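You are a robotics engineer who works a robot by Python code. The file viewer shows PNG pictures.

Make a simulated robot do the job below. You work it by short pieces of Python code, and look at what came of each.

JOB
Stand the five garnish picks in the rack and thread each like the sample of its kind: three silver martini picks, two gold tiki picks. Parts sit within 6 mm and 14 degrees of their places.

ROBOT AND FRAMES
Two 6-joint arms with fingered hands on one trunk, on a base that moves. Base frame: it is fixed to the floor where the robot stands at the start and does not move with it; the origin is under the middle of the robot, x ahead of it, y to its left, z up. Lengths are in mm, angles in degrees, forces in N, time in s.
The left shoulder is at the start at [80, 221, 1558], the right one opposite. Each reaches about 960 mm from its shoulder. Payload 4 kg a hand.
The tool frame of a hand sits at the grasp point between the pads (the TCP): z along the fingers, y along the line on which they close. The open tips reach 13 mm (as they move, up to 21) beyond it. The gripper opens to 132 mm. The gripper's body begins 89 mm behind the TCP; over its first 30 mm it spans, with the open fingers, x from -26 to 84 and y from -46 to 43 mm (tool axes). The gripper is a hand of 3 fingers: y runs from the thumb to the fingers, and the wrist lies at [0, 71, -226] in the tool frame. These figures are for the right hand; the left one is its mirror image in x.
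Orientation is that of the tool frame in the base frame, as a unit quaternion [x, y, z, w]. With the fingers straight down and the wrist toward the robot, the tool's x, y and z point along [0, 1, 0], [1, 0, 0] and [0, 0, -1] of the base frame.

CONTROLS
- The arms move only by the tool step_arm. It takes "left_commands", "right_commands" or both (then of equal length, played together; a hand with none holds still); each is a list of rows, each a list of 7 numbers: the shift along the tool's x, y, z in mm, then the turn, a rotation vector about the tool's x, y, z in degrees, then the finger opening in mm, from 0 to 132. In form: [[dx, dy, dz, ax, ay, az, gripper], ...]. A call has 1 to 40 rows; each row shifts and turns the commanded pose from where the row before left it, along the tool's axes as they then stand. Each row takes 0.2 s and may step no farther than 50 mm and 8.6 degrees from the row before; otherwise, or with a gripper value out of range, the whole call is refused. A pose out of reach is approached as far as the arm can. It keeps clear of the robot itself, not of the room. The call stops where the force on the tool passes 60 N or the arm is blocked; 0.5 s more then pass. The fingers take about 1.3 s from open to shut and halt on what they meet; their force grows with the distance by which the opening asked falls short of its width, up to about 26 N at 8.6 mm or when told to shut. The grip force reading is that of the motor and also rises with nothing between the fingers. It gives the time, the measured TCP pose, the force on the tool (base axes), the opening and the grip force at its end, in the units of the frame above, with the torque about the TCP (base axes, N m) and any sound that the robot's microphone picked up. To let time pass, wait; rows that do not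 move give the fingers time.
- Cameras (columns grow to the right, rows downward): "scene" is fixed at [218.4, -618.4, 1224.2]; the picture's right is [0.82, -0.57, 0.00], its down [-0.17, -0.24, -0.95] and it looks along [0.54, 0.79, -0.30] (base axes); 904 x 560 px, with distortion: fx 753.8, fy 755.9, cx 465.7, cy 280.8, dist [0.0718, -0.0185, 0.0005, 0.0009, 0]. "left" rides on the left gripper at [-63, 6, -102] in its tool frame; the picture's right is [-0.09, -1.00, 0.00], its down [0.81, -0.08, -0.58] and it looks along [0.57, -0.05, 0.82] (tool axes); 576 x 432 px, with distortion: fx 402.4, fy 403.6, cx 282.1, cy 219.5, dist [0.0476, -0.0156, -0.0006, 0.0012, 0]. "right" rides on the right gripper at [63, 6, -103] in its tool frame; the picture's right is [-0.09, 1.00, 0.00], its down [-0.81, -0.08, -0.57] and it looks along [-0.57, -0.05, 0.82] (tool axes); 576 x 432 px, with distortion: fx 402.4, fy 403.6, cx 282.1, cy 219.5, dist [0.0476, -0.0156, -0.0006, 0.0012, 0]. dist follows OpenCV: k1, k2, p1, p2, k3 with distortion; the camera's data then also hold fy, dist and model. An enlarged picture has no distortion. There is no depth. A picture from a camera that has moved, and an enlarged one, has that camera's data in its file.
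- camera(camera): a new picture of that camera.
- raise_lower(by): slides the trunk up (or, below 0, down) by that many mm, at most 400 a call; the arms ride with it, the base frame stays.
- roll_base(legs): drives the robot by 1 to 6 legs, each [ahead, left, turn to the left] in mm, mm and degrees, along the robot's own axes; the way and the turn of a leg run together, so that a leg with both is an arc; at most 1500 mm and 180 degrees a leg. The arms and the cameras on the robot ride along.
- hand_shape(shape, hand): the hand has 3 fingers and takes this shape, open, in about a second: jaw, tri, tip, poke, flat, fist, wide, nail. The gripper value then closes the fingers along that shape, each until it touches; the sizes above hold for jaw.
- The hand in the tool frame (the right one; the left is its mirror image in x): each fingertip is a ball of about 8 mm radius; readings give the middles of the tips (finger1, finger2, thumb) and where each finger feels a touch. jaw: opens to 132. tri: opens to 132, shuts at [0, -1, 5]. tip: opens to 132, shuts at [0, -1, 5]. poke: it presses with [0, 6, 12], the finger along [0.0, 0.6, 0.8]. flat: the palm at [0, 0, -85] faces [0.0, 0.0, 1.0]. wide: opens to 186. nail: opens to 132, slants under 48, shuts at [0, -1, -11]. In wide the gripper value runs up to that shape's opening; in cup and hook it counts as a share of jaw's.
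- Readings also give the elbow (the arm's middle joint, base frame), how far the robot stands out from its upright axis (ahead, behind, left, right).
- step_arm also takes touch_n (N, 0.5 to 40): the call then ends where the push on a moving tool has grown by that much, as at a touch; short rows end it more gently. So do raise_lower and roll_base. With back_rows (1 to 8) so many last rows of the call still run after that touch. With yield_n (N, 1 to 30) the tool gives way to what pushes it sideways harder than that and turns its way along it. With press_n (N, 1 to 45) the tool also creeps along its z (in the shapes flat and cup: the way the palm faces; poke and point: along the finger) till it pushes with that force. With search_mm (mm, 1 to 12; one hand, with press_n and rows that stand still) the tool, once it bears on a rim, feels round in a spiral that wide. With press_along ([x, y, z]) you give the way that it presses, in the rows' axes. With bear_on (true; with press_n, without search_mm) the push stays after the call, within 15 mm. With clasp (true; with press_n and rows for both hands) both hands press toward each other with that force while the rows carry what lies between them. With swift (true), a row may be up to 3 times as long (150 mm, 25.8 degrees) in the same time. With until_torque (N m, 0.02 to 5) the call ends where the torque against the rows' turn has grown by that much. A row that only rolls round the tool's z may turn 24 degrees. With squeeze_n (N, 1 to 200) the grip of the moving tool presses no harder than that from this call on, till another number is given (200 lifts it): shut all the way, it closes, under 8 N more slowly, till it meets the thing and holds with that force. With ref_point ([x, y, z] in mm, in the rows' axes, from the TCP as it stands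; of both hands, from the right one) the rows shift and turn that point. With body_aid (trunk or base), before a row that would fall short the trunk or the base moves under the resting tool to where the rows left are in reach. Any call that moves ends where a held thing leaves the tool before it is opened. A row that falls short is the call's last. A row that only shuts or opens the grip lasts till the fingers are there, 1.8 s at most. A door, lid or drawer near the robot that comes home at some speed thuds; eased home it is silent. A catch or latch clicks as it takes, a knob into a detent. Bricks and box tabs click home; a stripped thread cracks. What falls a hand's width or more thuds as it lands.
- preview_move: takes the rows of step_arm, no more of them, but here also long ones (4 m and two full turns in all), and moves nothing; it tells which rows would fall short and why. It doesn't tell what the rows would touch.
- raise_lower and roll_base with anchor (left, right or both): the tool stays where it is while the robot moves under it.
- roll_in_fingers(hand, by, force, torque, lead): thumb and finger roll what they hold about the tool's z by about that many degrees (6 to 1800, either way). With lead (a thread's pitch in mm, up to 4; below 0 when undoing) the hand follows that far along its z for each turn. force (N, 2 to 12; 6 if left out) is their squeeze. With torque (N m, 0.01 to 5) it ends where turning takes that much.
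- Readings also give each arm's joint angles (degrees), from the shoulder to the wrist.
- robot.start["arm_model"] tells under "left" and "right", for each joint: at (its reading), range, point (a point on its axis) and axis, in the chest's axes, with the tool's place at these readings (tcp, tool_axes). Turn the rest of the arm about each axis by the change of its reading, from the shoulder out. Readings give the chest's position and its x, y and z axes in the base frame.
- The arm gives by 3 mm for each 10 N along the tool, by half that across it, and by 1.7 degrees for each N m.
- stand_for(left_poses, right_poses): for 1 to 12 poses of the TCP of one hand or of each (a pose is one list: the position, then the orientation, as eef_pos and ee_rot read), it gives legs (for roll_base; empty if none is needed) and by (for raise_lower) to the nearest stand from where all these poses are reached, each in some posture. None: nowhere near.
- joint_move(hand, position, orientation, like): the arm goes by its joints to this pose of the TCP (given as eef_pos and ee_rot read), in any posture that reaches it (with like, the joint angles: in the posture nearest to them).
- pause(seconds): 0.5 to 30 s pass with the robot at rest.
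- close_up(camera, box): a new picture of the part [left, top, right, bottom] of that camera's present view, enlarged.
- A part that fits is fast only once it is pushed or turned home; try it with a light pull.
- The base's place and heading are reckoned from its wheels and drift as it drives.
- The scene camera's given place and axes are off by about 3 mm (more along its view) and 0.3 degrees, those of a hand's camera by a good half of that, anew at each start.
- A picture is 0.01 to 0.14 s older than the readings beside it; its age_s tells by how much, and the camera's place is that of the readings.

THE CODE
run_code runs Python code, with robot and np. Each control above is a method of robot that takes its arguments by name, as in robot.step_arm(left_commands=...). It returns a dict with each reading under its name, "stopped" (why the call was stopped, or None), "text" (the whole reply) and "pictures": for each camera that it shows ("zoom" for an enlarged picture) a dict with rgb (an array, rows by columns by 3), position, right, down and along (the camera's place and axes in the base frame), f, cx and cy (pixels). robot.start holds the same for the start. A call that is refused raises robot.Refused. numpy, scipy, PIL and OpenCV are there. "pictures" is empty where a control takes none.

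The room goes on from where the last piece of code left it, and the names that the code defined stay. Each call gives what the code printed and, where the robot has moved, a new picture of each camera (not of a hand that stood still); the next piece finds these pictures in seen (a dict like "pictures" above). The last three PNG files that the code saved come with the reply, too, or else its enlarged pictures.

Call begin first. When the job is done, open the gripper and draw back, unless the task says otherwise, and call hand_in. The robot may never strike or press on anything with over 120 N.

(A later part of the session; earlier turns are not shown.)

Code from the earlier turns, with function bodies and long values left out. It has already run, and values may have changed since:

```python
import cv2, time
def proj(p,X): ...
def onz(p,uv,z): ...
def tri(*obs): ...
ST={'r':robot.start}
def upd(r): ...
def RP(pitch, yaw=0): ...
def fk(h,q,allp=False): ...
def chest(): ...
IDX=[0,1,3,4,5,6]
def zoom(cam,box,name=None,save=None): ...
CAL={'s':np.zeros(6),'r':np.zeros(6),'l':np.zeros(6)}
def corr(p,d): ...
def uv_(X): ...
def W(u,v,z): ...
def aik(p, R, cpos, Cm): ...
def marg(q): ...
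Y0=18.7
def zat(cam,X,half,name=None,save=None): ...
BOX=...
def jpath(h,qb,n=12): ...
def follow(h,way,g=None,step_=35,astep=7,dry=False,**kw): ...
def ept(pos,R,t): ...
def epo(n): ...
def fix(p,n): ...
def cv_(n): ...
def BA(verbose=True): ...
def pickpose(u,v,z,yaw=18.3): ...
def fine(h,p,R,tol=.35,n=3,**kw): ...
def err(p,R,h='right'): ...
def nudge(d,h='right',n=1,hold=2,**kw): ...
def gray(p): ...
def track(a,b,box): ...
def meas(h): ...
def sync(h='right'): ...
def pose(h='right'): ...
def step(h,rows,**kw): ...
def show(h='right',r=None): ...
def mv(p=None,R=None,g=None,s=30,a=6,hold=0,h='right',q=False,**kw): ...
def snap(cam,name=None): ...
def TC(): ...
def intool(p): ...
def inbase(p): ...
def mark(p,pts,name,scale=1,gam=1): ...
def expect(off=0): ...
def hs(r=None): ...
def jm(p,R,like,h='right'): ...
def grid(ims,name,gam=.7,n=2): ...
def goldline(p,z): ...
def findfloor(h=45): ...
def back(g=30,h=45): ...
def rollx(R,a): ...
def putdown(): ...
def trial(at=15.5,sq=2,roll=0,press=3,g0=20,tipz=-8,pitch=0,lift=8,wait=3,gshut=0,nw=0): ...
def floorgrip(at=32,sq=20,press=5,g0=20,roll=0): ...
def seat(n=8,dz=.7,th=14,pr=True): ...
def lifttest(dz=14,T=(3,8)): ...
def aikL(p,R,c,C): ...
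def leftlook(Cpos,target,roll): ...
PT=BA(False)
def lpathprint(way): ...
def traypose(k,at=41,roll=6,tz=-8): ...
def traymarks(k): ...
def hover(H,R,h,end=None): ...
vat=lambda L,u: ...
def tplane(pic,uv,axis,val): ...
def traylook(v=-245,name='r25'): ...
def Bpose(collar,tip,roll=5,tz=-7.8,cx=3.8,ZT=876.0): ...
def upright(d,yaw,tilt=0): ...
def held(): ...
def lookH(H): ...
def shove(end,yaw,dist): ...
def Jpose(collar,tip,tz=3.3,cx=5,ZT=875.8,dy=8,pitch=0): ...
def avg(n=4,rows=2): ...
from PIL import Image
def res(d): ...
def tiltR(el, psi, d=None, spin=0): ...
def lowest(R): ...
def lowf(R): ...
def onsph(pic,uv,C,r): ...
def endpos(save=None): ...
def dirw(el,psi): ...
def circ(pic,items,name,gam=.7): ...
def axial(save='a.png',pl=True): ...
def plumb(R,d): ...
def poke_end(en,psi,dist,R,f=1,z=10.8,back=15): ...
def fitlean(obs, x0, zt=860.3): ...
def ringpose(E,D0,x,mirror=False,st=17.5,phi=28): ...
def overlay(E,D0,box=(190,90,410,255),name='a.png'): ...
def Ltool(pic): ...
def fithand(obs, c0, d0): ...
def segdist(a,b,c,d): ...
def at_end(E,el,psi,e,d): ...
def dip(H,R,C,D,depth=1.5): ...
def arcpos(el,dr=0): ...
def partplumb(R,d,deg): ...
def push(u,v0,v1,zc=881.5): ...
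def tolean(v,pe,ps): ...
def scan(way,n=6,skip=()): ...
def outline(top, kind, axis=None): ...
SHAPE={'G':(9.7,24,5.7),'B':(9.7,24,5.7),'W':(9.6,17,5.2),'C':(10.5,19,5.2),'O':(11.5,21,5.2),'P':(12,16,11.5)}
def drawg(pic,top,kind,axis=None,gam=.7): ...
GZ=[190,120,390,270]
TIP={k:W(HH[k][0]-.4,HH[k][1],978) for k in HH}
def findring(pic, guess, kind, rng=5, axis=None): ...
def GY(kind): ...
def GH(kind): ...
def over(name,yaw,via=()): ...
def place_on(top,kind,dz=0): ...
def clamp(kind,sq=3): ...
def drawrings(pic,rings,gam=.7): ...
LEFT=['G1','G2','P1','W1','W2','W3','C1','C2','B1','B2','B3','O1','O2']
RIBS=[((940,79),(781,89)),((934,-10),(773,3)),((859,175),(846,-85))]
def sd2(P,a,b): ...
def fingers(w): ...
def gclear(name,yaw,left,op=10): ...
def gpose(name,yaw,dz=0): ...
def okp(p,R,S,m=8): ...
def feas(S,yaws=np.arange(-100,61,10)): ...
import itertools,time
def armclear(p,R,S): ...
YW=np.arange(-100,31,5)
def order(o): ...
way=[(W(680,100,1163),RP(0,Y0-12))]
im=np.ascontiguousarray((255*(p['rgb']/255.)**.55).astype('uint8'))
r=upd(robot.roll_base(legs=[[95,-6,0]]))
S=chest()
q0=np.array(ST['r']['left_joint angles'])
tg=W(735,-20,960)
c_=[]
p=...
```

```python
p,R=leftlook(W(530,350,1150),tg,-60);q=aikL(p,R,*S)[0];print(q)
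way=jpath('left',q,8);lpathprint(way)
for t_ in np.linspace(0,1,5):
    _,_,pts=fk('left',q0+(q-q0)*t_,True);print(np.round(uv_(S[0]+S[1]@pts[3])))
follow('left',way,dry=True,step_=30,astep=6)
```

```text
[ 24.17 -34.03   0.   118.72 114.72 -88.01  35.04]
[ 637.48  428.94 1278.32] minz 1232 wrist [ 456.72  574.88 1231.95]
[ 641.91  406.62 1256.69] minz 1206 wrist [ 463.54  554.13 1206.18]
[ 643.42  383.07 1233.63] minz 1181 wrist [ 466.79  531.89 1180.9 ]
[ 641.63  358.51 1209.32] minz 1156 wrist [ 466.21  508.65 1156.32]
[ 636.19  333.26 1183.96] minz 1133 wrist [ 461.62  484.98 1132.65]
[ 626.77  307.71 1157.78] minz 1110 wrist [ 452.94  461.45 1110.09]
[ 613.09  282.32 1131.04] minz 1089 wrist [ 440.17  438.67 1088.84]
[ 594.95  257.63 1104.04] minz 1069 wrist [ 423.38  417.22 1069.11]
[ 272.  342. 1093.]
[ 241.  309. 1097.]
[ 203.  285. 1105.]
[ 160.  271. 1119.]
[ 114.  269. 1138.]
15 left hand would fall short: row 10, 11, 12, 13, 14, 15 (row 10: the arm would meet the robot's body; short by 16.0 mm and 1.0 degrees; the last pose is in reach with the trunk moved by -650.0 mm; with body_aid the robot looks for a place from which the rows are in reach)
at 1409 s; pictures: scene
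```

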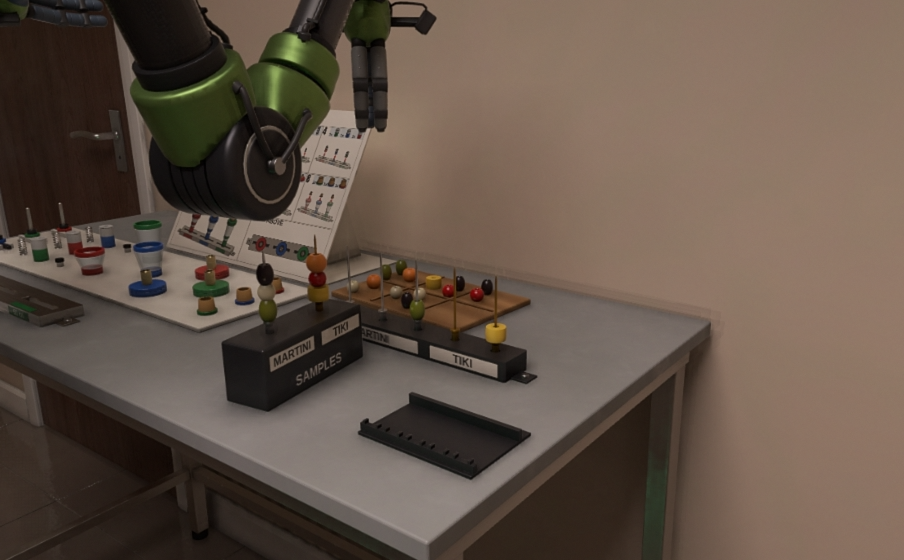

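```python
c_=[]
for u,v,z in itertools.product((520,560,600,640),(320,350,380,410),(1080,1120,1160,1200)):
    for roll in range(-90,31,15):
        p,R=leftlook(W(u,v,z),tg,roll)
        for q in aikL(p,R,*S)[:1]:
            e=uv_(S[0]+S[1]@fk('left',q,True)[2][3])
            if marg(q)>8 and (e[0]>205 or e[1]>330): c_.append((round(marg(q)),u,v,z,roll,np.round(q[IDX]),np.round(uv_(p)),np.round(e)))
c_.sort(key=lambda x:-x[0])
for x in c_[:20]: print(x)
```

```text
(41, 640, 320, 1080, -90, array([  5., -22., 106., 120., -62.,  52.]), array([ 677.,  213., 1042.]), array([ 169.,  334., 1108.]))
(38, 640, 320, 1080, -75, array([  8., -18.,  99., 122., -77.,  40.]), array([ 677.,  212., 1043.]), array([ 195.,  333., 1102.]))
(37, 600, 320, 1080, -90, array([  2., -29., 110., 126., -56.,  43.]), array([ 649.,  217., 1043.]), array([ 127.,  338., 1123.]))
(34, 560, 320, 1080, -75, array([  4., -31., 107., 130., -68.,  26.]), array([ 619.,  221., 1046.]), array([ 112.,  332., 1130.]))
(32, 640, 320, 1120, -90, array([  6., -23., 115., 110., -59.,  61.]), array([ 676.,  217., 1071.]), array([ 162.,  332., 1110.]))
(32, 640, 410, 1080, -90, array([ 26., -17., 102., 117., -83.,  65.]), array([ 672.,  299., 1049.]), array([ 208.,  312., 1101.]))
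(31, 640, 350, 1080, -75, array([ 15., -17.,  97., 121., -84.,  44.]), array([ 675.,  240., 1046.]), array([ 206.,  327., 1100.]))
(29, 640, 320, 1160, -60, array([ 13., -16., 111., 109., -86.,  45.]), array([ 674.,  219., 1104.]), array([ 211.,  330., 1099.]))
(29, 640, 380, 1160, -75, array([ 23., -17., 113., 111., -86.,  61.]), array([ 672.,  276., 1109.]), array([ 210.,  317., 1100.]))
(29, 640, 410, 1160, -90, array([ 27., -18., 118., 107., -79.,  77.]), array([ 670.,  305., 1111.]), array([ 205.,  308., 1102.]))
(28, 560, 320, 1080, -90, array([ -3., -35., 113., 136., -51.,  31.]), array([ 619.,  222., 1044.]), array([  89.,  351., 1141.]))
(28, 600, 320, 1120, -90, array([  3., -31., 119., 115., -52.,  53.]), array([ 647.,  221., 1072.]), array([ 117.,  334., 1128.]))
(28, 640, 320, 1200, -60, array([ 14., -15., 119., 104., -86.,  54.]), array([ 673.,  224., 1136.]), array([ 214.,  330., 1098.]))
(28, 640, 380, 1120, -75, array([ 22., -16., 105., 116., -87.,  54.]), array([ 673.,  272., 1078.]), array([ 212.,  319., 1099.]))
(27, 640, 320, 1120, -60, array([ 12., -15., 101., 114., -88.,  37.]), array([ 676.,  215., 1074.]), array([ 216.,  333., 1098.]))
(26, 520, 320, 1080, -75, array([ -0., -37., 109., 138., -65.,  16.]), array([ 587.,  226., 1048.]), array([  77.,  343., 1149.]))
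(26, 640, 380, 1200, -75, array([ 24., -16., 121., 106., -85.,  69.]), array([ 671.,  280., 1141.]), array([ 215.,  318., 1099.]))
(25, 520, 320, 1120, -75, array([  2., -41., 119., 129., -59.,  25.]), array([ 586.,  229., 1078.]), array([  60.,  332., 1160.]))
(25, 560, 320, 1120, -90, array([ -1., -37., 122., 124., -45.,  42.]), array([ 617.,  225., 1074.]), array([  77.,  346., 1149.]))
(25, 640, 380, 1080, -75, array([ 21., -15.,  96., 121., -90.,  48.]), array([ 673.,  269., 1048.]), array([ 219.,  324., 1098.]))
at 1409 s; pictures: none, as the robot has not moved
```

```python
p,R=leftlook(W(625,400,1170),W(745,-10,950),-75);q=aikL(p,R,*S)[0];print(q)
way=jpath('left',q,8);lpathprint(way[::2]+way[-1:])
if follow('left',way,dry=True,step_=30,astep=6):
    follow('left',way,step_=20,astep=5);nudge([0,0,0],h='left',hold=2)
b=corr(snap('left'),CAL['l']);Image.fromarray(b['rgb']).save('a.png')
```

```text
[ 27.75 -18.24   0.   116.46 109.48 -87.04  63.52]
[ 642.16  436.51 1279.55] minz 1240 wrist [ 460.3   583.23 1240.48]
[ 660.83  404.36 1237.99] minz 1205 wrist [ 483.48  557.86 1204.72]
[ 671.45  365.93 1191.97] minz 1162 wrist [ 499.93  527.65 1168.43]
[ 671.89  322.94 1142.48] minz 1111 wrist [ 508.51  494.18 1132.11]
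[ 667.75  300.44 1116.76] minz 1086 wrist [ 509.61  476.81 1114.1 ]
12 every row is in reach
t 1413.2 uvz [ 667.87  300.87 1115.81] read- [ 0.17  0.66 -1.41] 0.1deg F [0.5, -0.5, -0.5] w 131.2 gf 0.1 J [ 28. -18. 116. 110. -87.  64.]  []
at 1414 s; pictures: scene, left, a.png
```

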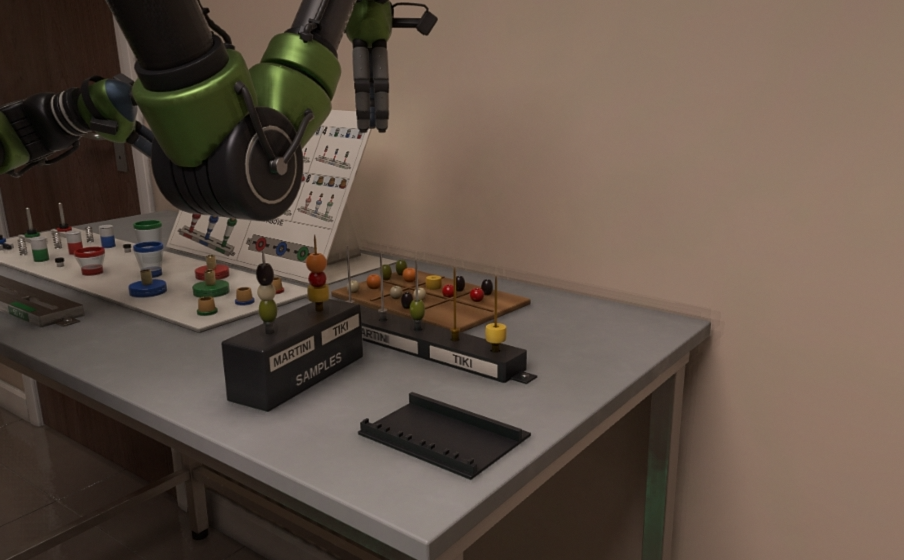

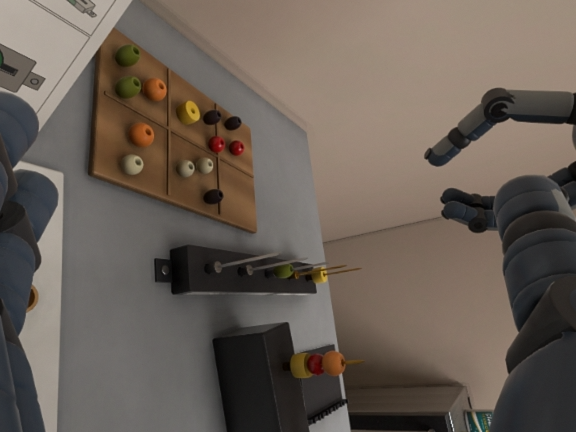

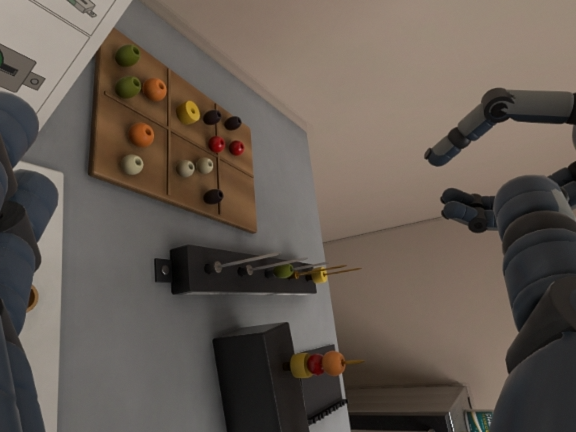

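```python
way=[(W(860,-50,1090),RP(0,Y0-45))];scan(way);follow('right',way,step_=20,astep=5);nudge([0,0,0],hold=3)
a=inbase(zoom('right',[100,0,420,240]));b=corr(zoom('left',[80,30,320,210]),CAL['l'])
def marks(p,pts):
    im=np.ascontiguousarray((255*(p['rgb']/255.)**.65).astype('uint8'))
    for n,X in pts.items():
        q=proj(p,X)
        if np.all(np.abs(q)<2000): cv2.circle(im,tuple(np.int32(np.round(q)).tolist()),1,(0,255,255),-1);cv2.putText(im,str(n),(int(q[0])+8,int(q[1])-8),0,.35,(0,255,255))
    return im
tops={n:PT[n] for n in LEFT}
Image.fromarray(marks(a,tops)).resize((1152,864),Image.LANCZOS).save('a.png');Image.fromarray(marks(b,tops)).resize((1152,864),Image.LANCZOS).save('b.png')
c=corr(zoom('left',[250,205,390,310]),CAL['l']);Image.fromarray(marks(c,TIP)).resize((1152,864),Image.LANCZOS).save('c.png')
```

```text
[ 860.  -50. 1090.] (34, 'sampM', 20) margin 12
t 1417.1 uvz [ 860.93  -49.71 1089.56] read- [ 1.39  0.44 -0.66] 0.2deg F [-0.5, -0.1, 1.4] w 31.2 gf 0.0 J [  2.  29.  95.  27. -93. 144.]  []
at 1418 s; pictures: scene, right, a.png, b.png, c.png
```

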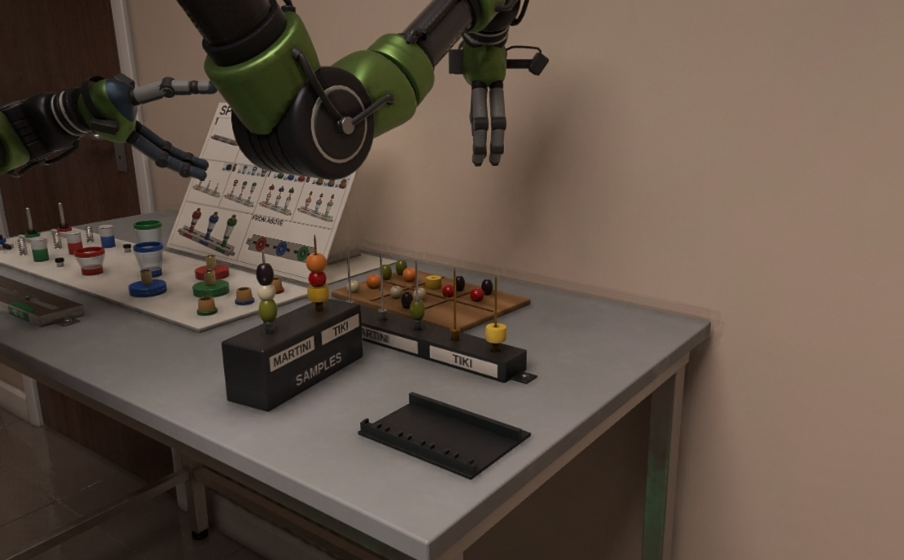

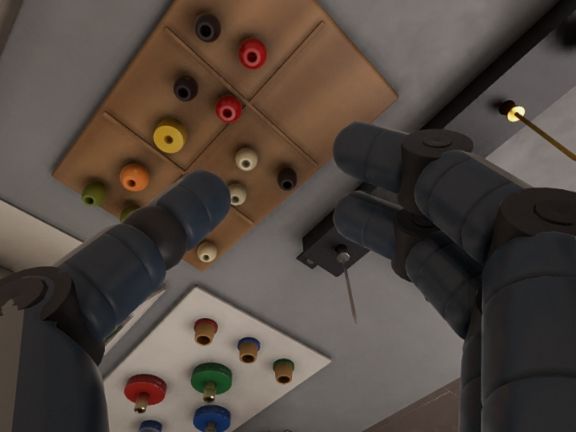

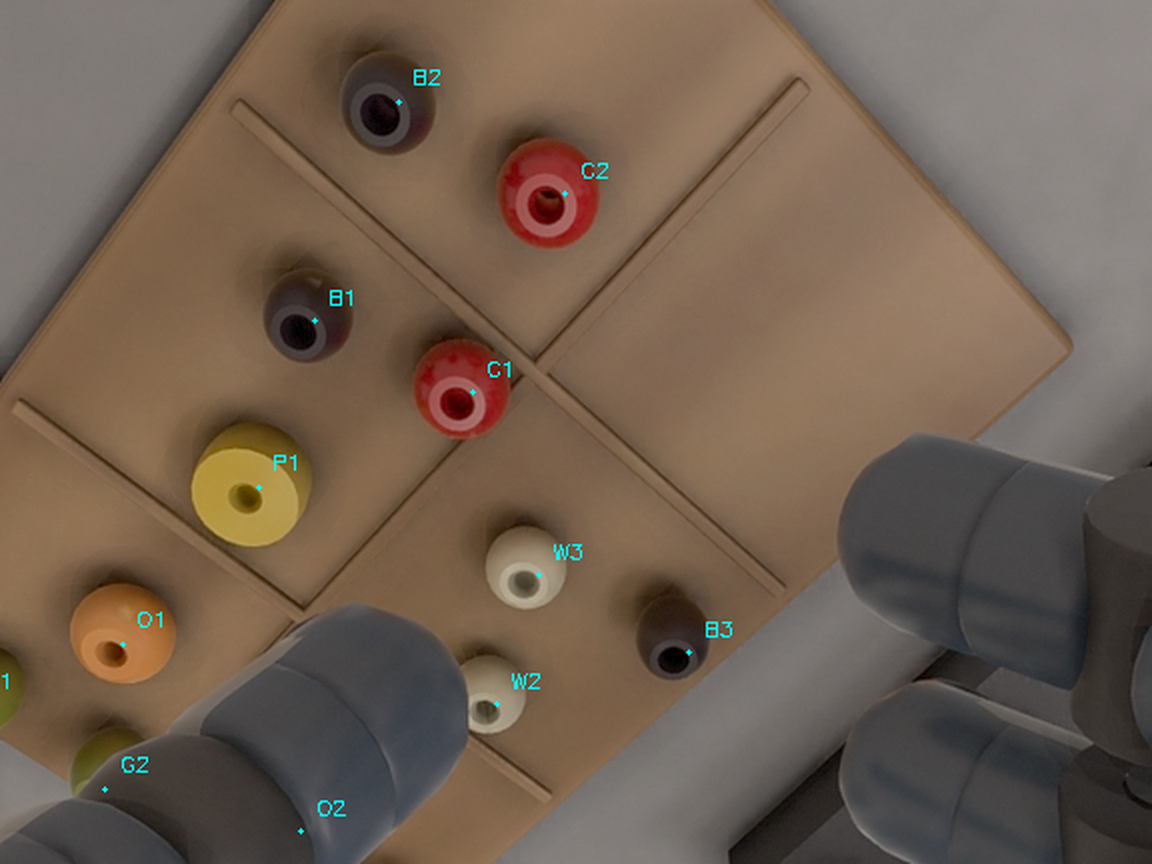

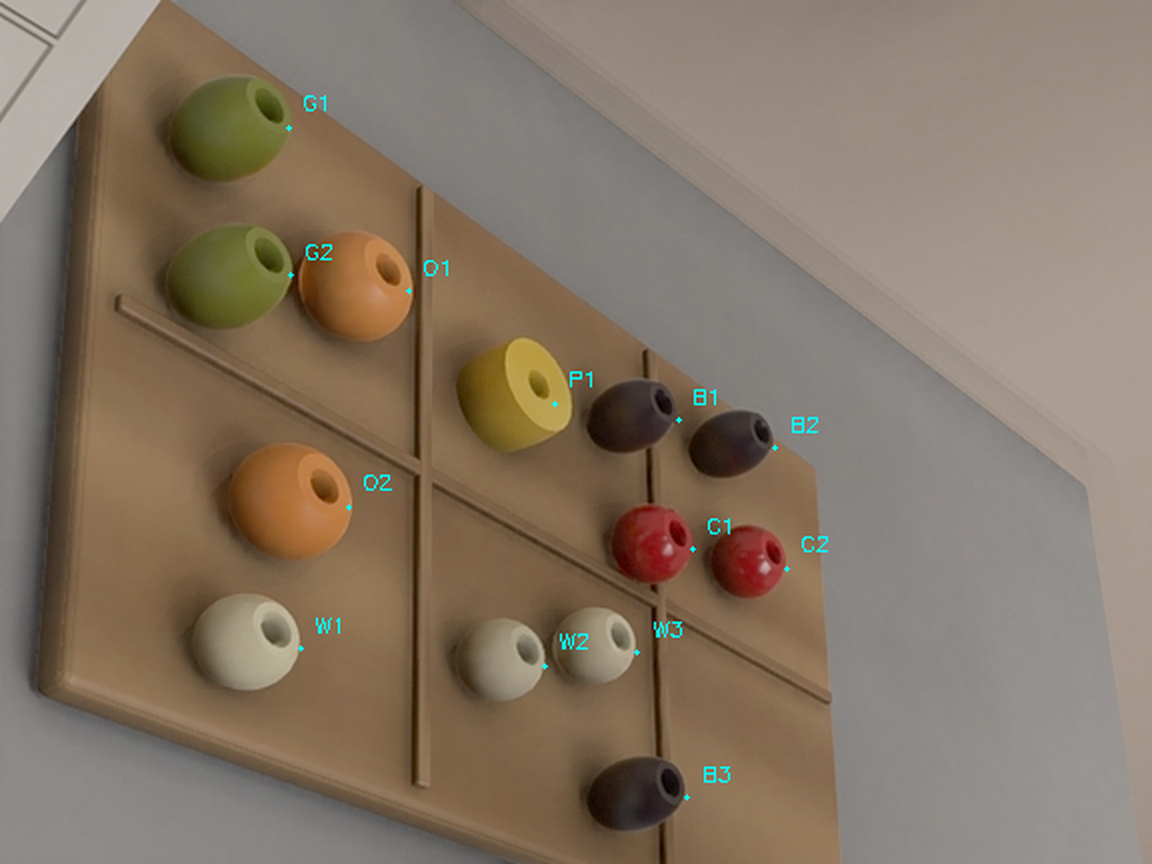

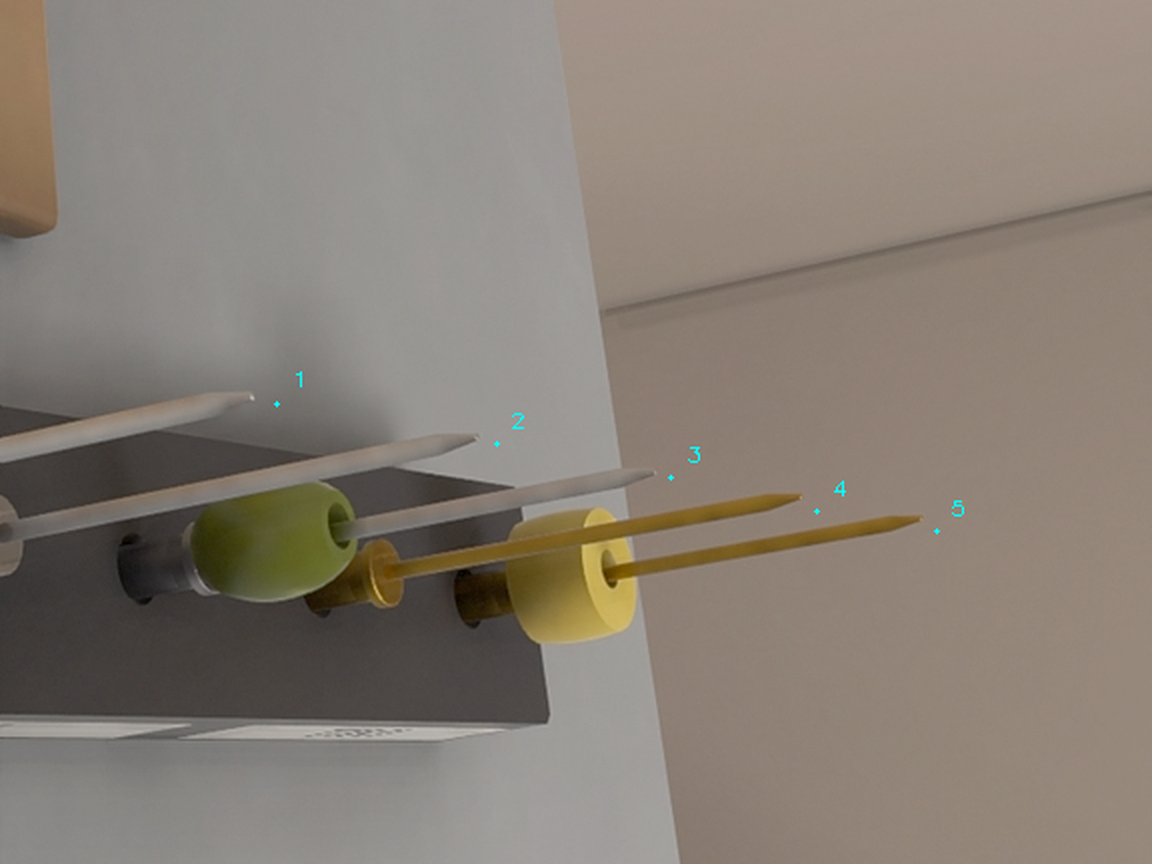

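```python
from scipy.optimize import least_squares
hp=lambda d:{k:(np.array(v)+.5)/2-.5 for k,v in d.items()}
oa=hp(dict(B2=(380,115),C2=(547,206),B1=(297,332),C1=(457,403),P1=(245,497),O1=(111,654),W3=(524,583),W2=(484,710),B3=(674,659)))
ob_=hp(dict(G1=(268,103),G2=(268,254),O1=(388,268),P1=(539,384),B1=(664,402),B2=(763,432),O2=(324,486),C1=(678,534),C2=(773,552),W1=(275,630),W2=(529,650),W3=(621,636),B3=(672,781)))
oc=hp({1:(254,397),2:(479,437),3:(656,473),4:(801,496),5:(922,519)})
for n in oa:
    X,e=tri((a,oa[n]),(b,ob_[n]));print(n,np.round(uv_(X),1),np.round(e,1),np.round(uv_(X-PT[n]),1),np.round(uv_(onz(a,oa[n],PT[n][2])-PT[n]),1))
def T3(X,t): return ept(np.array(X,float),np.eye(3),t)[0]
def res3(x):
    t=x[:3];d=x[3:9];r=[]
    for n,q in oa.items(): r+=list((proj(a,T3(PT[n],t))-q)*.4)
    for n,q in ob_.items(): r+=list((proj(corr(b,d),T3(PT[n],t))-q)*.5)
    for n,q in oc.items(): r+=list((proj(corr(c,d),T3(TIP[n],t))-q)*.15)
    return np.r_[r,d[:3]/1.,d[3:]/.2]
f_=least_squares(res3,np.zeros(9));print(np.round(f_.x,2),np.round(f_.fun,1))
```

```text
B2 [907.8 -25.  894. ] [1.4 1.4] [2.5 4.8 0.1] [1.3 4.1 0. ]
C2 [873.7 -30.8 889.6] [1.7 1.7] [ 2.8  4.7 -0.2] [1.4 3.9 0. ]
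B1 [898.3  20.3 893.5] [1.4 1.4] [ 2.7  4.6 -0.2] [1.6 3.8 0. ]
C1 [864.   13.3 889.3] [1.4 1.4] [ 2.7  4.3 -0.4] [1.6 3.4 0. ]
P1 [887.7  62.  886.9] [1.5 1.5] [ 2.7  4.4 -0.4] [1.5 3.3 0. ]
O1 [892.  114.8 890.7] [1.5 1.5] [ 2.4  4.6 -0.8] [1.2 3.  0. ]
W3 [827.3  39.1 888.1] [1.5 1.5] [ 3.1  3.9 -0.7] [1.9 2.8 0. ]
W2 [813.9  73.1 887.7] [1.2 1.2] [ 3.   3.3 -0.8] [2.1 2.3 0. ]
B3 [789.8  30.2 893.4] [1.6 1.6] [ 3.6  3.5 -0.6] [2.3 2.6 0. ]
[ 0.41  3.84  0.02  0.53  0.26  0.91 -0.19  0.09 -0.1 ] [ 0.1 -0.6  0.  -0.4  0.1 -0.1 -0.1  0.1 -0.2  0.2 -0.5  0.2 -0.1  0.6 -0.2  0.9 -0.   0.9 -0.3 -0.5  0.2 -0.6  0.2  0.1 -0.1  0.3 -0.1  0.2 -0.3
  0.1  0.9  0.4 -0.   0.1  0.2  0.6  0.7  0.2 -0.5  0.1  0.1  0.6 -0.   1.2 -0.2 -1.4 -0.4 -1.2 -0.3 -1.2 -0.2 -0.3 -0.2 -0.4  0.5  0.3  0.9 -0.9
  0.5 -0.5]
at 1418 s; pictures: none, as the robot has not moved
```

```python
f_=least_squares(lambda t:np.concatenate([(onz(a,q,PT[n][2])-T3(PT[n],t))[:2] for n,q in oa.items()]+[[t[2]*5]]),np.zeros(3));t3=f_.x;print(t3,np.round(f_.fun,1))
PT0=dict(PT);TIP0=dict(TIP)
PT={n:T3(X,t3) for n,X in PT0.items()};TIP={k:T3(X,t3) for k,X in TIP0.items()}
for n,q in oa.items(): PT[n]=onz(a,q,PT[n][2])
RIBS=[tuple(tuple(uv_(T3(W(*e,872),t3))[:2]) for e in r) for r in RIBS]
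f_=least_squares(lambda d:np.concatenate([(proj(corr(b,d),PT[n])-q)*(1 if n in oa else .4) for n,q in ob_.items()]+[d[:3]/1.5,d[3:]/.3]),np.zeros(6));LD=f_.x;print(LD,np.round(f_.fun,1))
def L(p): return corr(corr(p,CAL['l']),LD)
for k,q in oc.items(): print(k,np.round(uv_(TIP[k]),1),np.round(proj(corr(c,LD),TIP[k])-q,1))
for n in LEFT: print(n,np.round(uv_(PT[n]),1))
print([np.round(uv_(onz(a,np.array(q)/2,872))[:2]) for q in [(236,105),(783,588),(18,406),(548,797),(803,83),(537,367),(303,610)]],[np.round(uv_(onz(corr(b,LD),np.array(q)/2,872))[:2]) for q in [(120,300),(424,188),(422,783),(830,697)]]);print(np.round(RIBS))
S=chest();o=feas(S,YW);print(order(o));print({k:(int(min(v)),int(max(v))) for k,v in o.items()})
for k in TIP:
    for yw in (-40,-55,-70):
        print(k,yw,[ (lambda s:(round(marg(s[0])),np.round(uv_(S[0]+S[1]@fk('right',s[0],True)[2][3]))))(aik(np.array([*TIP[k][:2],z]),RP(0,Y0+yw),*S)) for z in (915,1020)])
```

```text
[0.81 3.46 0.08] [-0.6  0.6 -0.5  0.5 -0.2  0.4 -0.2  0.1 -0.1 -0.1 -0.2 -0.4  0.4 -0.3  0.8 -0.7  0.8 -0.3  0.4]
[ 1.56  0.26  1.16 -0.22  0.   -0.16] [-0.3 -0.6  0.1 -0.7  0.8  0.7 -0.2  0.2 -0.8 -0.4 -1.1 -0.4  0.7  0.1 -0.2 -0.3 -0.1  0.6  0.5 -0.   0.3 -0.8  0.5  0.2  0.4  0.7  1.   0.2  0.8
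 -0.7  0.  -0.5]
1 [701.   52.9 978. ] [ -2.5 -10.1]
2 [700.9  -7.  978. ] [-3.2 -8.8]
3 [700.4 -66.8 978. ] [-2.6 -8.8]
4 [ 699.1 -127.5  978. ] [-1.2 -2.8]
5 [ 699.1 -188.   978. ] [-1.2 -3.4]
G1 [911.4 149.4 894.9]
G2 [874.8 150.6 895.4]
P1 [886.5  60.9 887.4]
W1 [795.4 145.3 888.5]
W2 [813.1  72.  888.5]
W3 [826.2  38.  888.8]
C1 [862.8  12.4 889.7]
C2 [872.2 -31.7 889.8]
B1 [897.1  19.4 893.7]
B2 [906.6 -25.6 893.9]
B3 [788.5  29.3 894. ]
O1 [890.7 113.2 891.5]
O2 [829.5 134.2 891.8]
[array([930.,  -3.]), array([772.,   7.]), array([936.,  82.]), array([779.,  93.]), array([845., -79.]), array([851.,   1.]), array([859.,  86.])] [array([865., 168.]), array([938.,  80.]), array([780.,  91.]), array([847., -83.])]
[[[942.  82.]
  [783.  92.]]

 [[936.  -7.]
  [775.   6.]]

 [[860. 178.]
  [848. -82.]]]
(np.float64(6.9908137488207025), np.float64(147.77290438214652), (('P1', -100, np.float64(11.2)), ('W1', -25, 12), ('C2', -20, np.float64(7.0)), ('C1', 0, 12), ('B1', -55, 12), ('O2', 25, 12), ('O1', -85, np.float64(9.6)), ('G2', 0, 12), ('G1', -25, 12), ('W2', -90, 12), ('W3', 10, 12), ('B2', 5, 12), ('B3', 0, 12)))
{'G1': (-100, -25), 'G2': (-100, 10), 'P1': (-100, 15), 'W1': (-100, 20), 'W2': (-100, 10), 'W3': (-100, 10), 'C1': (-100, 10), 'C2': (-100, 5), 'B1': (-100, 10), 'B2': (-100, 5), 'B3': (-100, 0), 'O1': (-100, 5), 'O2': (-100, 25), 1: (-100, 0), 2: (-100, -10), 3: (-70, -20), 4: (-75, -25), 5: (-85, -35)}
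1 -40 [(29, array([ 326.,  -87., 1095.])), (22, array([ 354.,  -79., 1100.]))]
1 -55 [(11, array([ 317.,  -88., 1095.])), (7, array([ 346.,  -79., 1098.]))]
1 -70 [(-8, array([ 314.,  -87., 1095.])), (-8, array([ 342.,  -77., 1098.]))]
2 -40 [(37, array([ 316.,  -94., 1095.])), (24, array([ 346.,  -91., 1098.]))]
2 -55 [(20, array([ 305.,  -94., 1094.])), (15, array([ 336.,  -90., 1097.]))]
2 -70 [(2, array([ 300.,  -94., 1094.])), (0, array([ 330.,  -89., 1096.]))]
3 -40 [(36, array([ 315.,  -98., 1094.])), (20, array([ 345., -100., 1098.]))]
3 -55 [(30, array([ 302.,  -97., 1094.])), (22, array([ 333.,  -98., 1096.]))]
3 -70 [(12, array([ 293.,  -96., 1094.])), (8, array([ 325.,  -96., 1095.]))]
4 -40 [(31, array([ 322., -104., 1095.])), (16, array([ 351., -111., 1099.]))]
4 -55 [(38, array([ 307., -100., 1094.])), (23, array([ 337., -106., 1097.]))]
4 -70 [(22, array([ 296.,  -97., 1094.])), (16, array([ 327., -102., 1096.]))]
5 -40 [(26, array([ 337., -115., 1097.])), (12, array([ 363., -126., 1102.]))]
5 -55 [(35, array([ 322., -108., 1095.])), (20, array([ 350., -119., 1099.]))]
5 -70 [(31, array([ 309., -103., 1094.])), (24, array([ 338., -113., 1097.]))]
at 1418 s; pictures: none, as the robot has not moved
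```

```python
YW=np.arange(-100,46,5)
NB={n:{y:{m:gclear(n,y,[m])[0] for m in LEFT if m!=n} for y in YW} for n in LEFT}
RB={n:{y:gclear(n,y,[])[2] for y in YW} for n in LEFT}
def band(n,m=4,dzs=(0,35)):
    ok={y:all((lambda s:bool(s) and marg(s[0])>=m and s[0][3]>10 and s[0][6]>0)(aik(*gpose(n,y,dz),*S)) for dz in dzs) for y in YW}
    return [int(y) for y in YW if ok[y]]
o={n:band(n) for n in LEFT};print({k:(v[0],v[-1],len(v)) for k,v in o.items()})
r_=order(o);print(r_[0],[(n,y,float(c),round(RB[n][y])) for n,y,c in r_[2]])
```

```text
{'G1': (-60, -25, 8), 'G2': (-55, 10, 14), 'P1': (-65, 15, 17), 'W1': (-55, 45, 21), 'W2': (-60, 45, 22), 'W3': (-65, 40, 22), 'C1': (-70, 40, 23), 'C2': (-70, 35, 22), 'B1': (-70, 10, 17), 'B2': (-70, 5, 16), 'B3': (-65, 30, 20), 'O1': (-60, 5, 14), 'O2': (-55, 45, 21)}
5.26885794048432 [('P1', -65, 5.3, 2), ('W1', -25, 12.0, 28), ('C2', -20, 7.0, 2), ('C1', 0, 12.0, 0), ('B3', 20, 12.0, 1), ('O2', 30, 12.0, 5), ('G2', -50, 6.2, 2), ('W3', -35, 12.0, 10), ('B1', -55, 12.0, 1), ('O1', 5, 6.1, 0), ('G1', -25, 12.0, 32), ('W2', 45, 12.0, 0), ('B2', 5, 12.0, 1)]
at 1418 s; pictures: none, as the robot has not moved
```

```python
BOX['board']=[755,945,-90,180,860,872]
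for k in TIP:
    u,v,_=uv_(TIP[k]);BOX['pick%d'%k]=[u-2,u+2,v-2,v+2,887,982]
def lview(X,half=35): return L(zat('left',X,half))
name='P1';top,im=over(name,-65)
b=lview(top,45);grid([im,drawg(b,top,'P')],'a.png',gam=1);show()
```

```text
[ 888.   62. 1090.] (60, 'sampM', 20) margin 2
[888.  62. 918.] (46, 'sampM', 20) margin 3
t 1421.5 uvz [888.66  61.97 917.22] read- [ 1.29  0.61 -0.42] 0.1deg F [0.0, 1.0, -0.2] w 32.6 gf 0.1 J [-12.  27.  68.   9. -56. 166.]  []
P1 top [886.63  62.45 886.  ] 1.21
t 1422.4 uvz [888.66  61.97 917.22] read- [ 1.16  0.55 -0.62] 0.1deg F [0.15, 0.03, 0.01] w 32.6 gf 0.1 J [-12.  27.  68.   9. -56. 166.]  []
at 1422 s; pictures: scene, right, a.png
```

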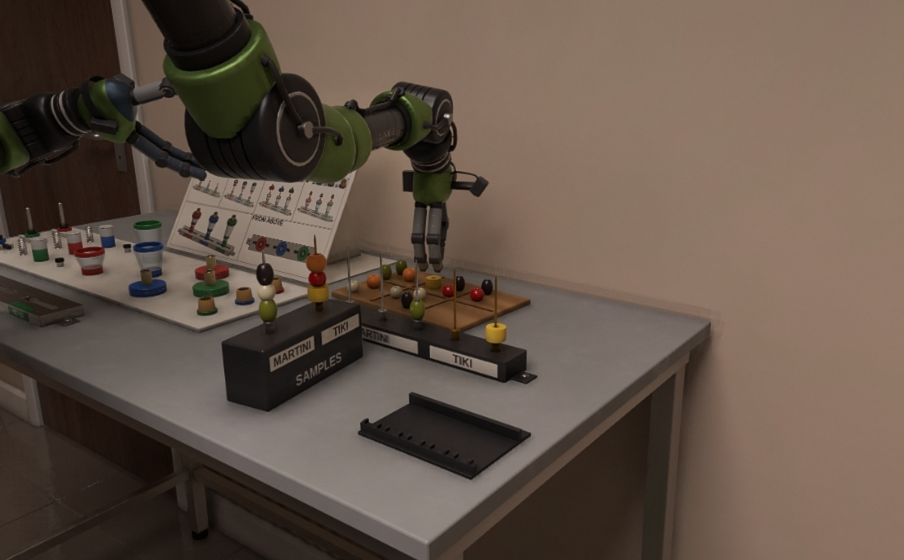

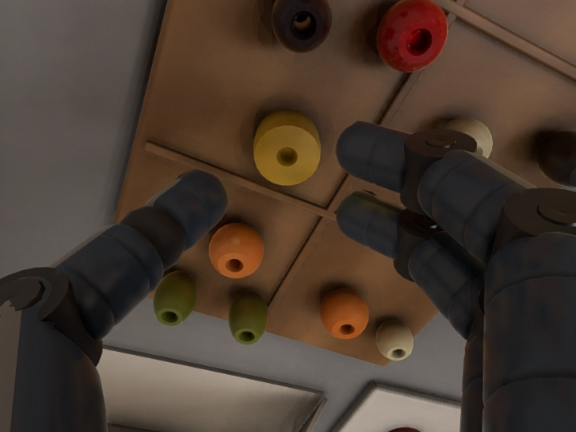

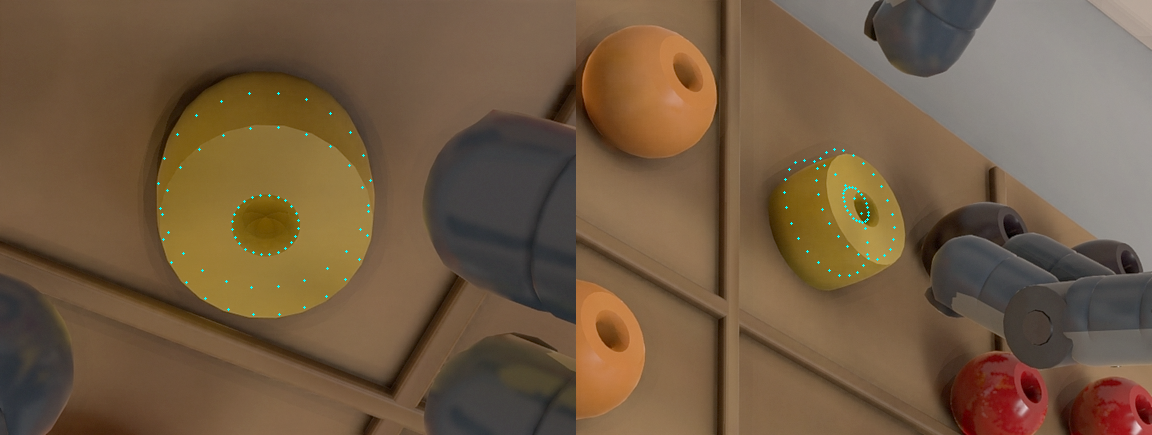

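```python
SHAPE.update(B=(8.7,22,5.4),W=(9.3,16.5,5.3),C=(9.9,17.8,5.3),O=(11.1,19.7,5.3))
def over(name,yaw,via=()):
    kind=name[0];p,R=gpose(name,yaw,32);P,R0=pose()
    way=list(via)+[(np.array([p[0],p[1],max(P[2],p[2])]),R),(p,R)];scan(way)
    follow('right',way,g=GY(kind)[1]+12,step_=20,astep=5);nudge([0,0,0],hold=3)
    return look_top(name)
def look_top(name):
    kind=name[0];top=np.array([*PT[name][:2],872+SHAPE[kind][1]]);Z=inbase(zat('right',top,24,'rz'));top,sc=findring(Z,top,kind,5);print(name,'top',uv_(top),sc)
    grid([drawg(Z,top,kind),drawg(lview(top,30),top,kind)],'a.png',gam=1)
    return top
top=look_top(name)
t2=place_on(top,'P');show()
if t2 is not None: print(clamp('P'))
```

```text
P1 top [886.95  61.53 888.  ] 1.32
w 33.2 gf 0.0 tips [[12.0, 24.9, 5.4], [-12.1, 24.6, 4.8], [0.7, -25.7, 4.4]] touch [None, [-15.8, 24.7, 13.4], None] F [0.56, 0.1, 1.01] 
t 1425.7 uvz [888.53  62.33 885.65] read- [1.48 1.06 0.85] 0.1deg F [0.56, 0.1, 1.01] w 33.2 gf 0.0 J [-12.  27.  62.  10. -50. 165.]  []
at 1426 s; pictures: scene, right, a.png
```

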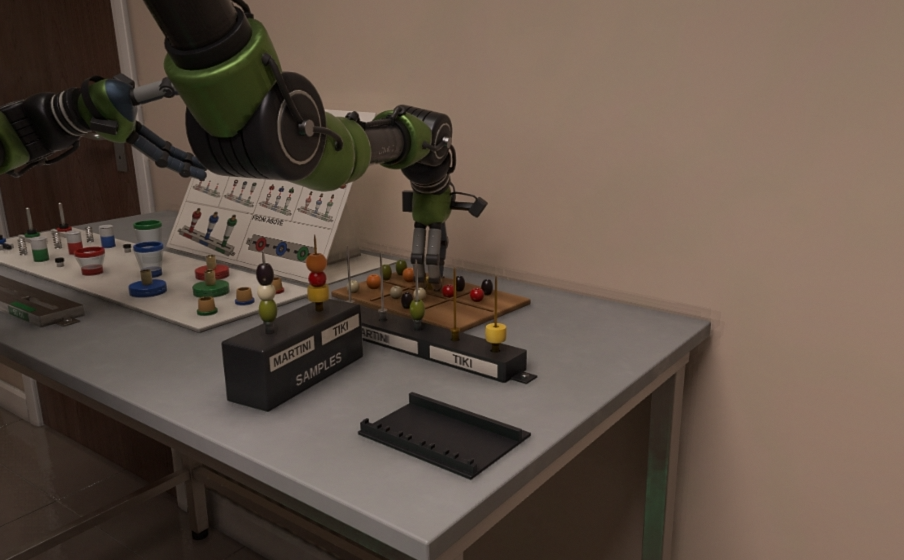

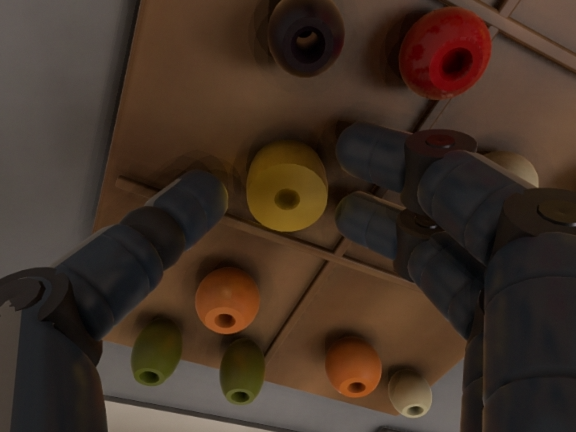

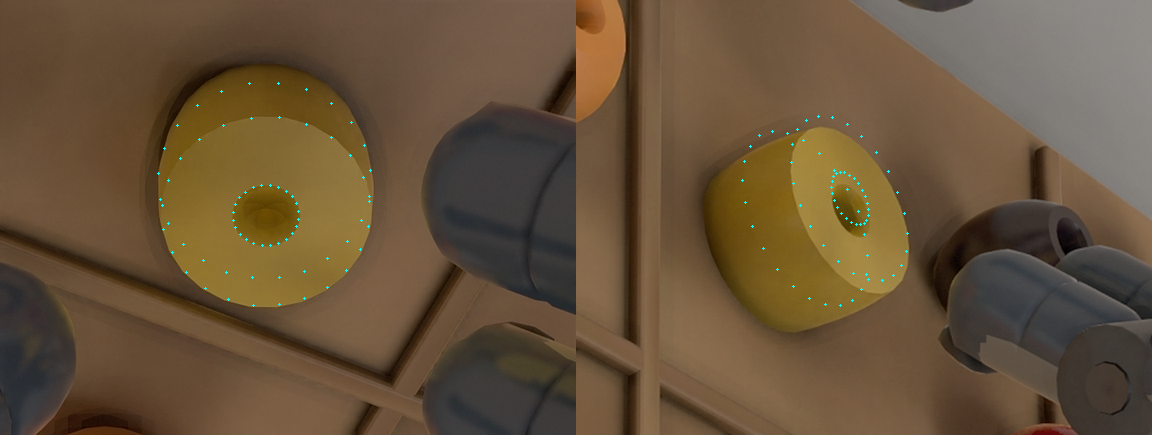

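```python
def recentre(top,kind):
    Z=inbase(zoom('right',GZ,'rz'));t2,sc=findring(Z,top,kind,3);P,R=pose();d=t2-(P+R@[0,GY(kind)[0],0]);d[2]=0;print('recentre',np.round(R.T@d,1),sc)
    if np.linalg.norm(d)>.35: nudge(d,hold=3)
    return t2
nudge([0,0,1.8],hold=3);hs()
if not ST['r'].get('right_touch'):
    t2=recentre(top,'P');print(clamp('P'));show()
```

```text
w 33.2 gf 0.0 tips [[12.0, 24.9, 5.4], [-12.2, 24.3, 4.8], [0.7, -25.7, 4.4]] touch [None, [-15.9, 24.4, 15.1], None] F [0.68, 0.3, 0.57]
at 1427 s; pictures: scene
```

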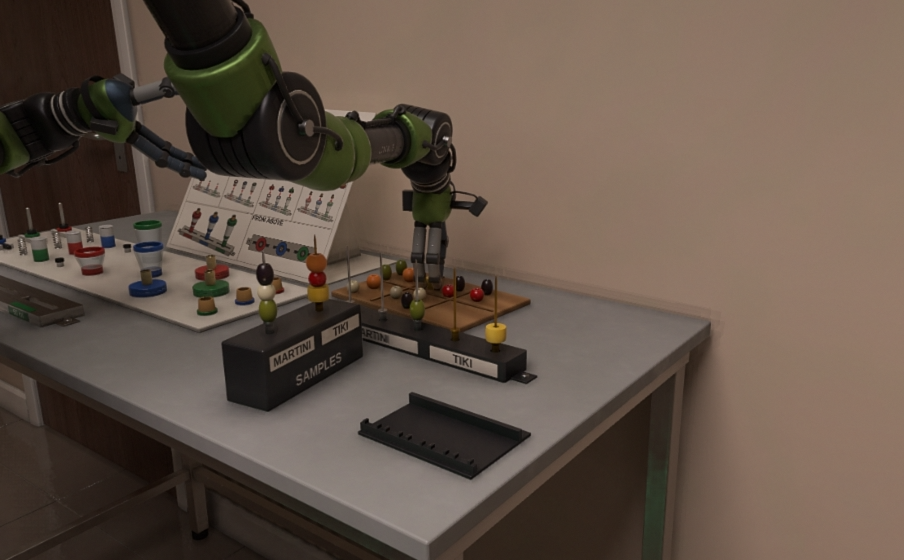

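```python
show();nudge([0,0,1.2],hold=3);hs();show()
grid([zoom('right',GZ)['rgb'],lview(top,30)['rgb']],'a.png')
```

```text
t 1426.6 uvz [888.58  62.36 887.35] read- [ 0.29  0.16 -0.55] 0.0deg F [0.68, 0.3, 0.57] w 33.2 gf 0.0 J [-12.  27.  62.  10. -50. 165.]  []
w 33.0 gf 0.0 tips [[12.0, 24.9, 5.4], [-12.2, 24.3, 4.8], [0.7, -25.7, 4.4]] touch None F [0.36, -0.38, 0.28] 
t 1427.5 uvz [888.31  62.52 888.38] read- [-1.55  0.92 -0.98] 0.0deg F [0.36, -0.38, 0.28] w 33.0 gf 0.0 J [-12.  27.  63.  10. -51. 165.]  []
at 1428 s; pictures: scene, a.png
```

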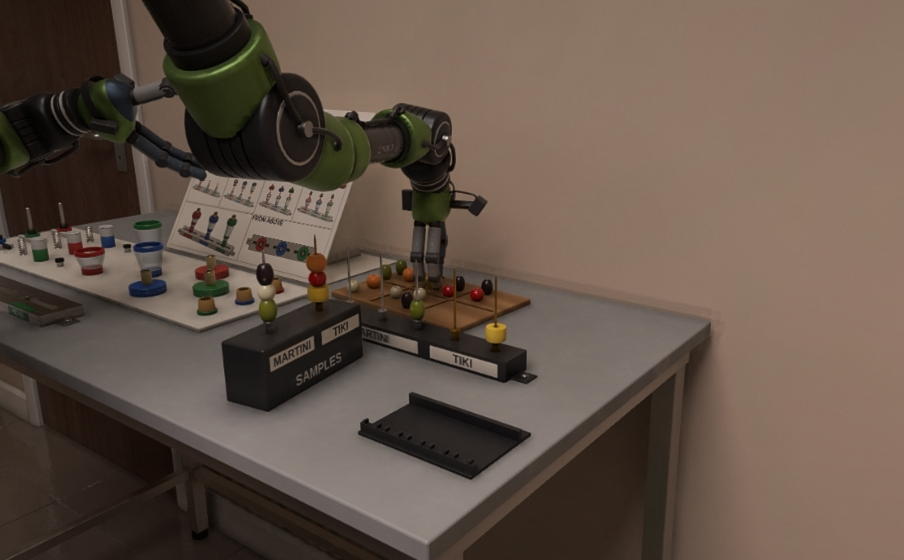

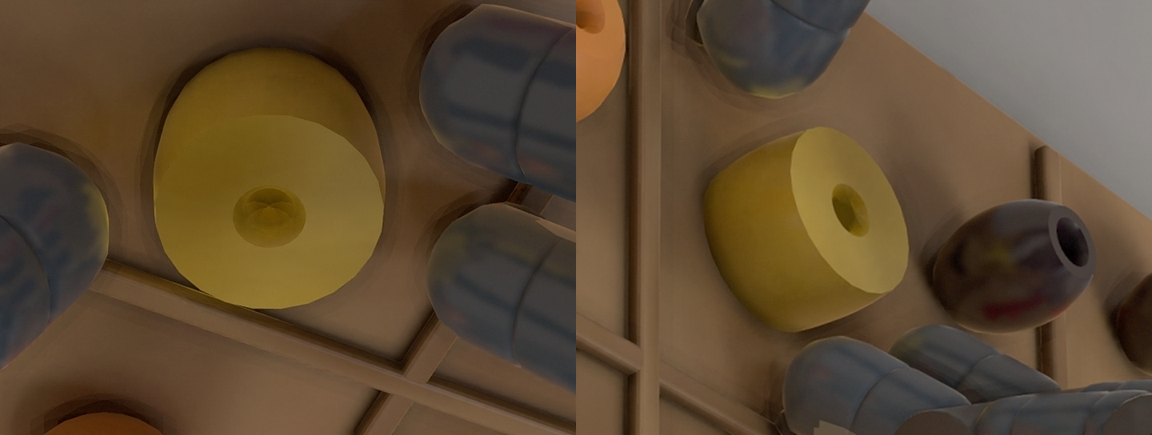

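```python
t2=recentre(top,'P');print(clamp('P'));show()
```

```text
recentre [ 1.5 -1.2 -0. ] 1.2
w 17.1 gf 3.1 tips [[12.1, 14.0, 5.0], [-11.4, 16.0, 4.4], [0.0, -18.1, 4.1]] touch [[7.4, 7.5, 6.5], [-10.3, 10.2, 5.6], [-2.1, -10.9, 4.8]] F [-0.01, -0.12, 0.17] 
w 17.1 gf 3.1 tips [[12.1, 14.0, 5.0], [-11.4, 16.0, 4.4], [0.0, -18.1, 4.1]] touch [[7.0, 7.9, 6.6], [-10.2, 9.3, 6.3], [-2.3, -11.0, 4.7]] F [-0.07, 0.45, -0.16] 
w 17.1 gf 3.4 tips [[12.1, 14.0, 5.0], [-11.4, 16.0, 4.4], [0.0, -18.1, 4.1]] touch [[6.7, 8.6, 5.8], [-10.2, 10.1, 6.4], [-2.0, -11.6, 5.2]] F [0.11, -0.05, -0.24] 
True
t 1434.0 uvz [889.88  61.7  891.36] read- [ 0.15 -0.42  0.24] 0.0deg F [0.11, -0.05, -0.24] w 17.1 gf 3.4 J [-12.  27.  63.  10. -51. 165.]  []
at 1434 s; pictures: scene, right, a.png
```

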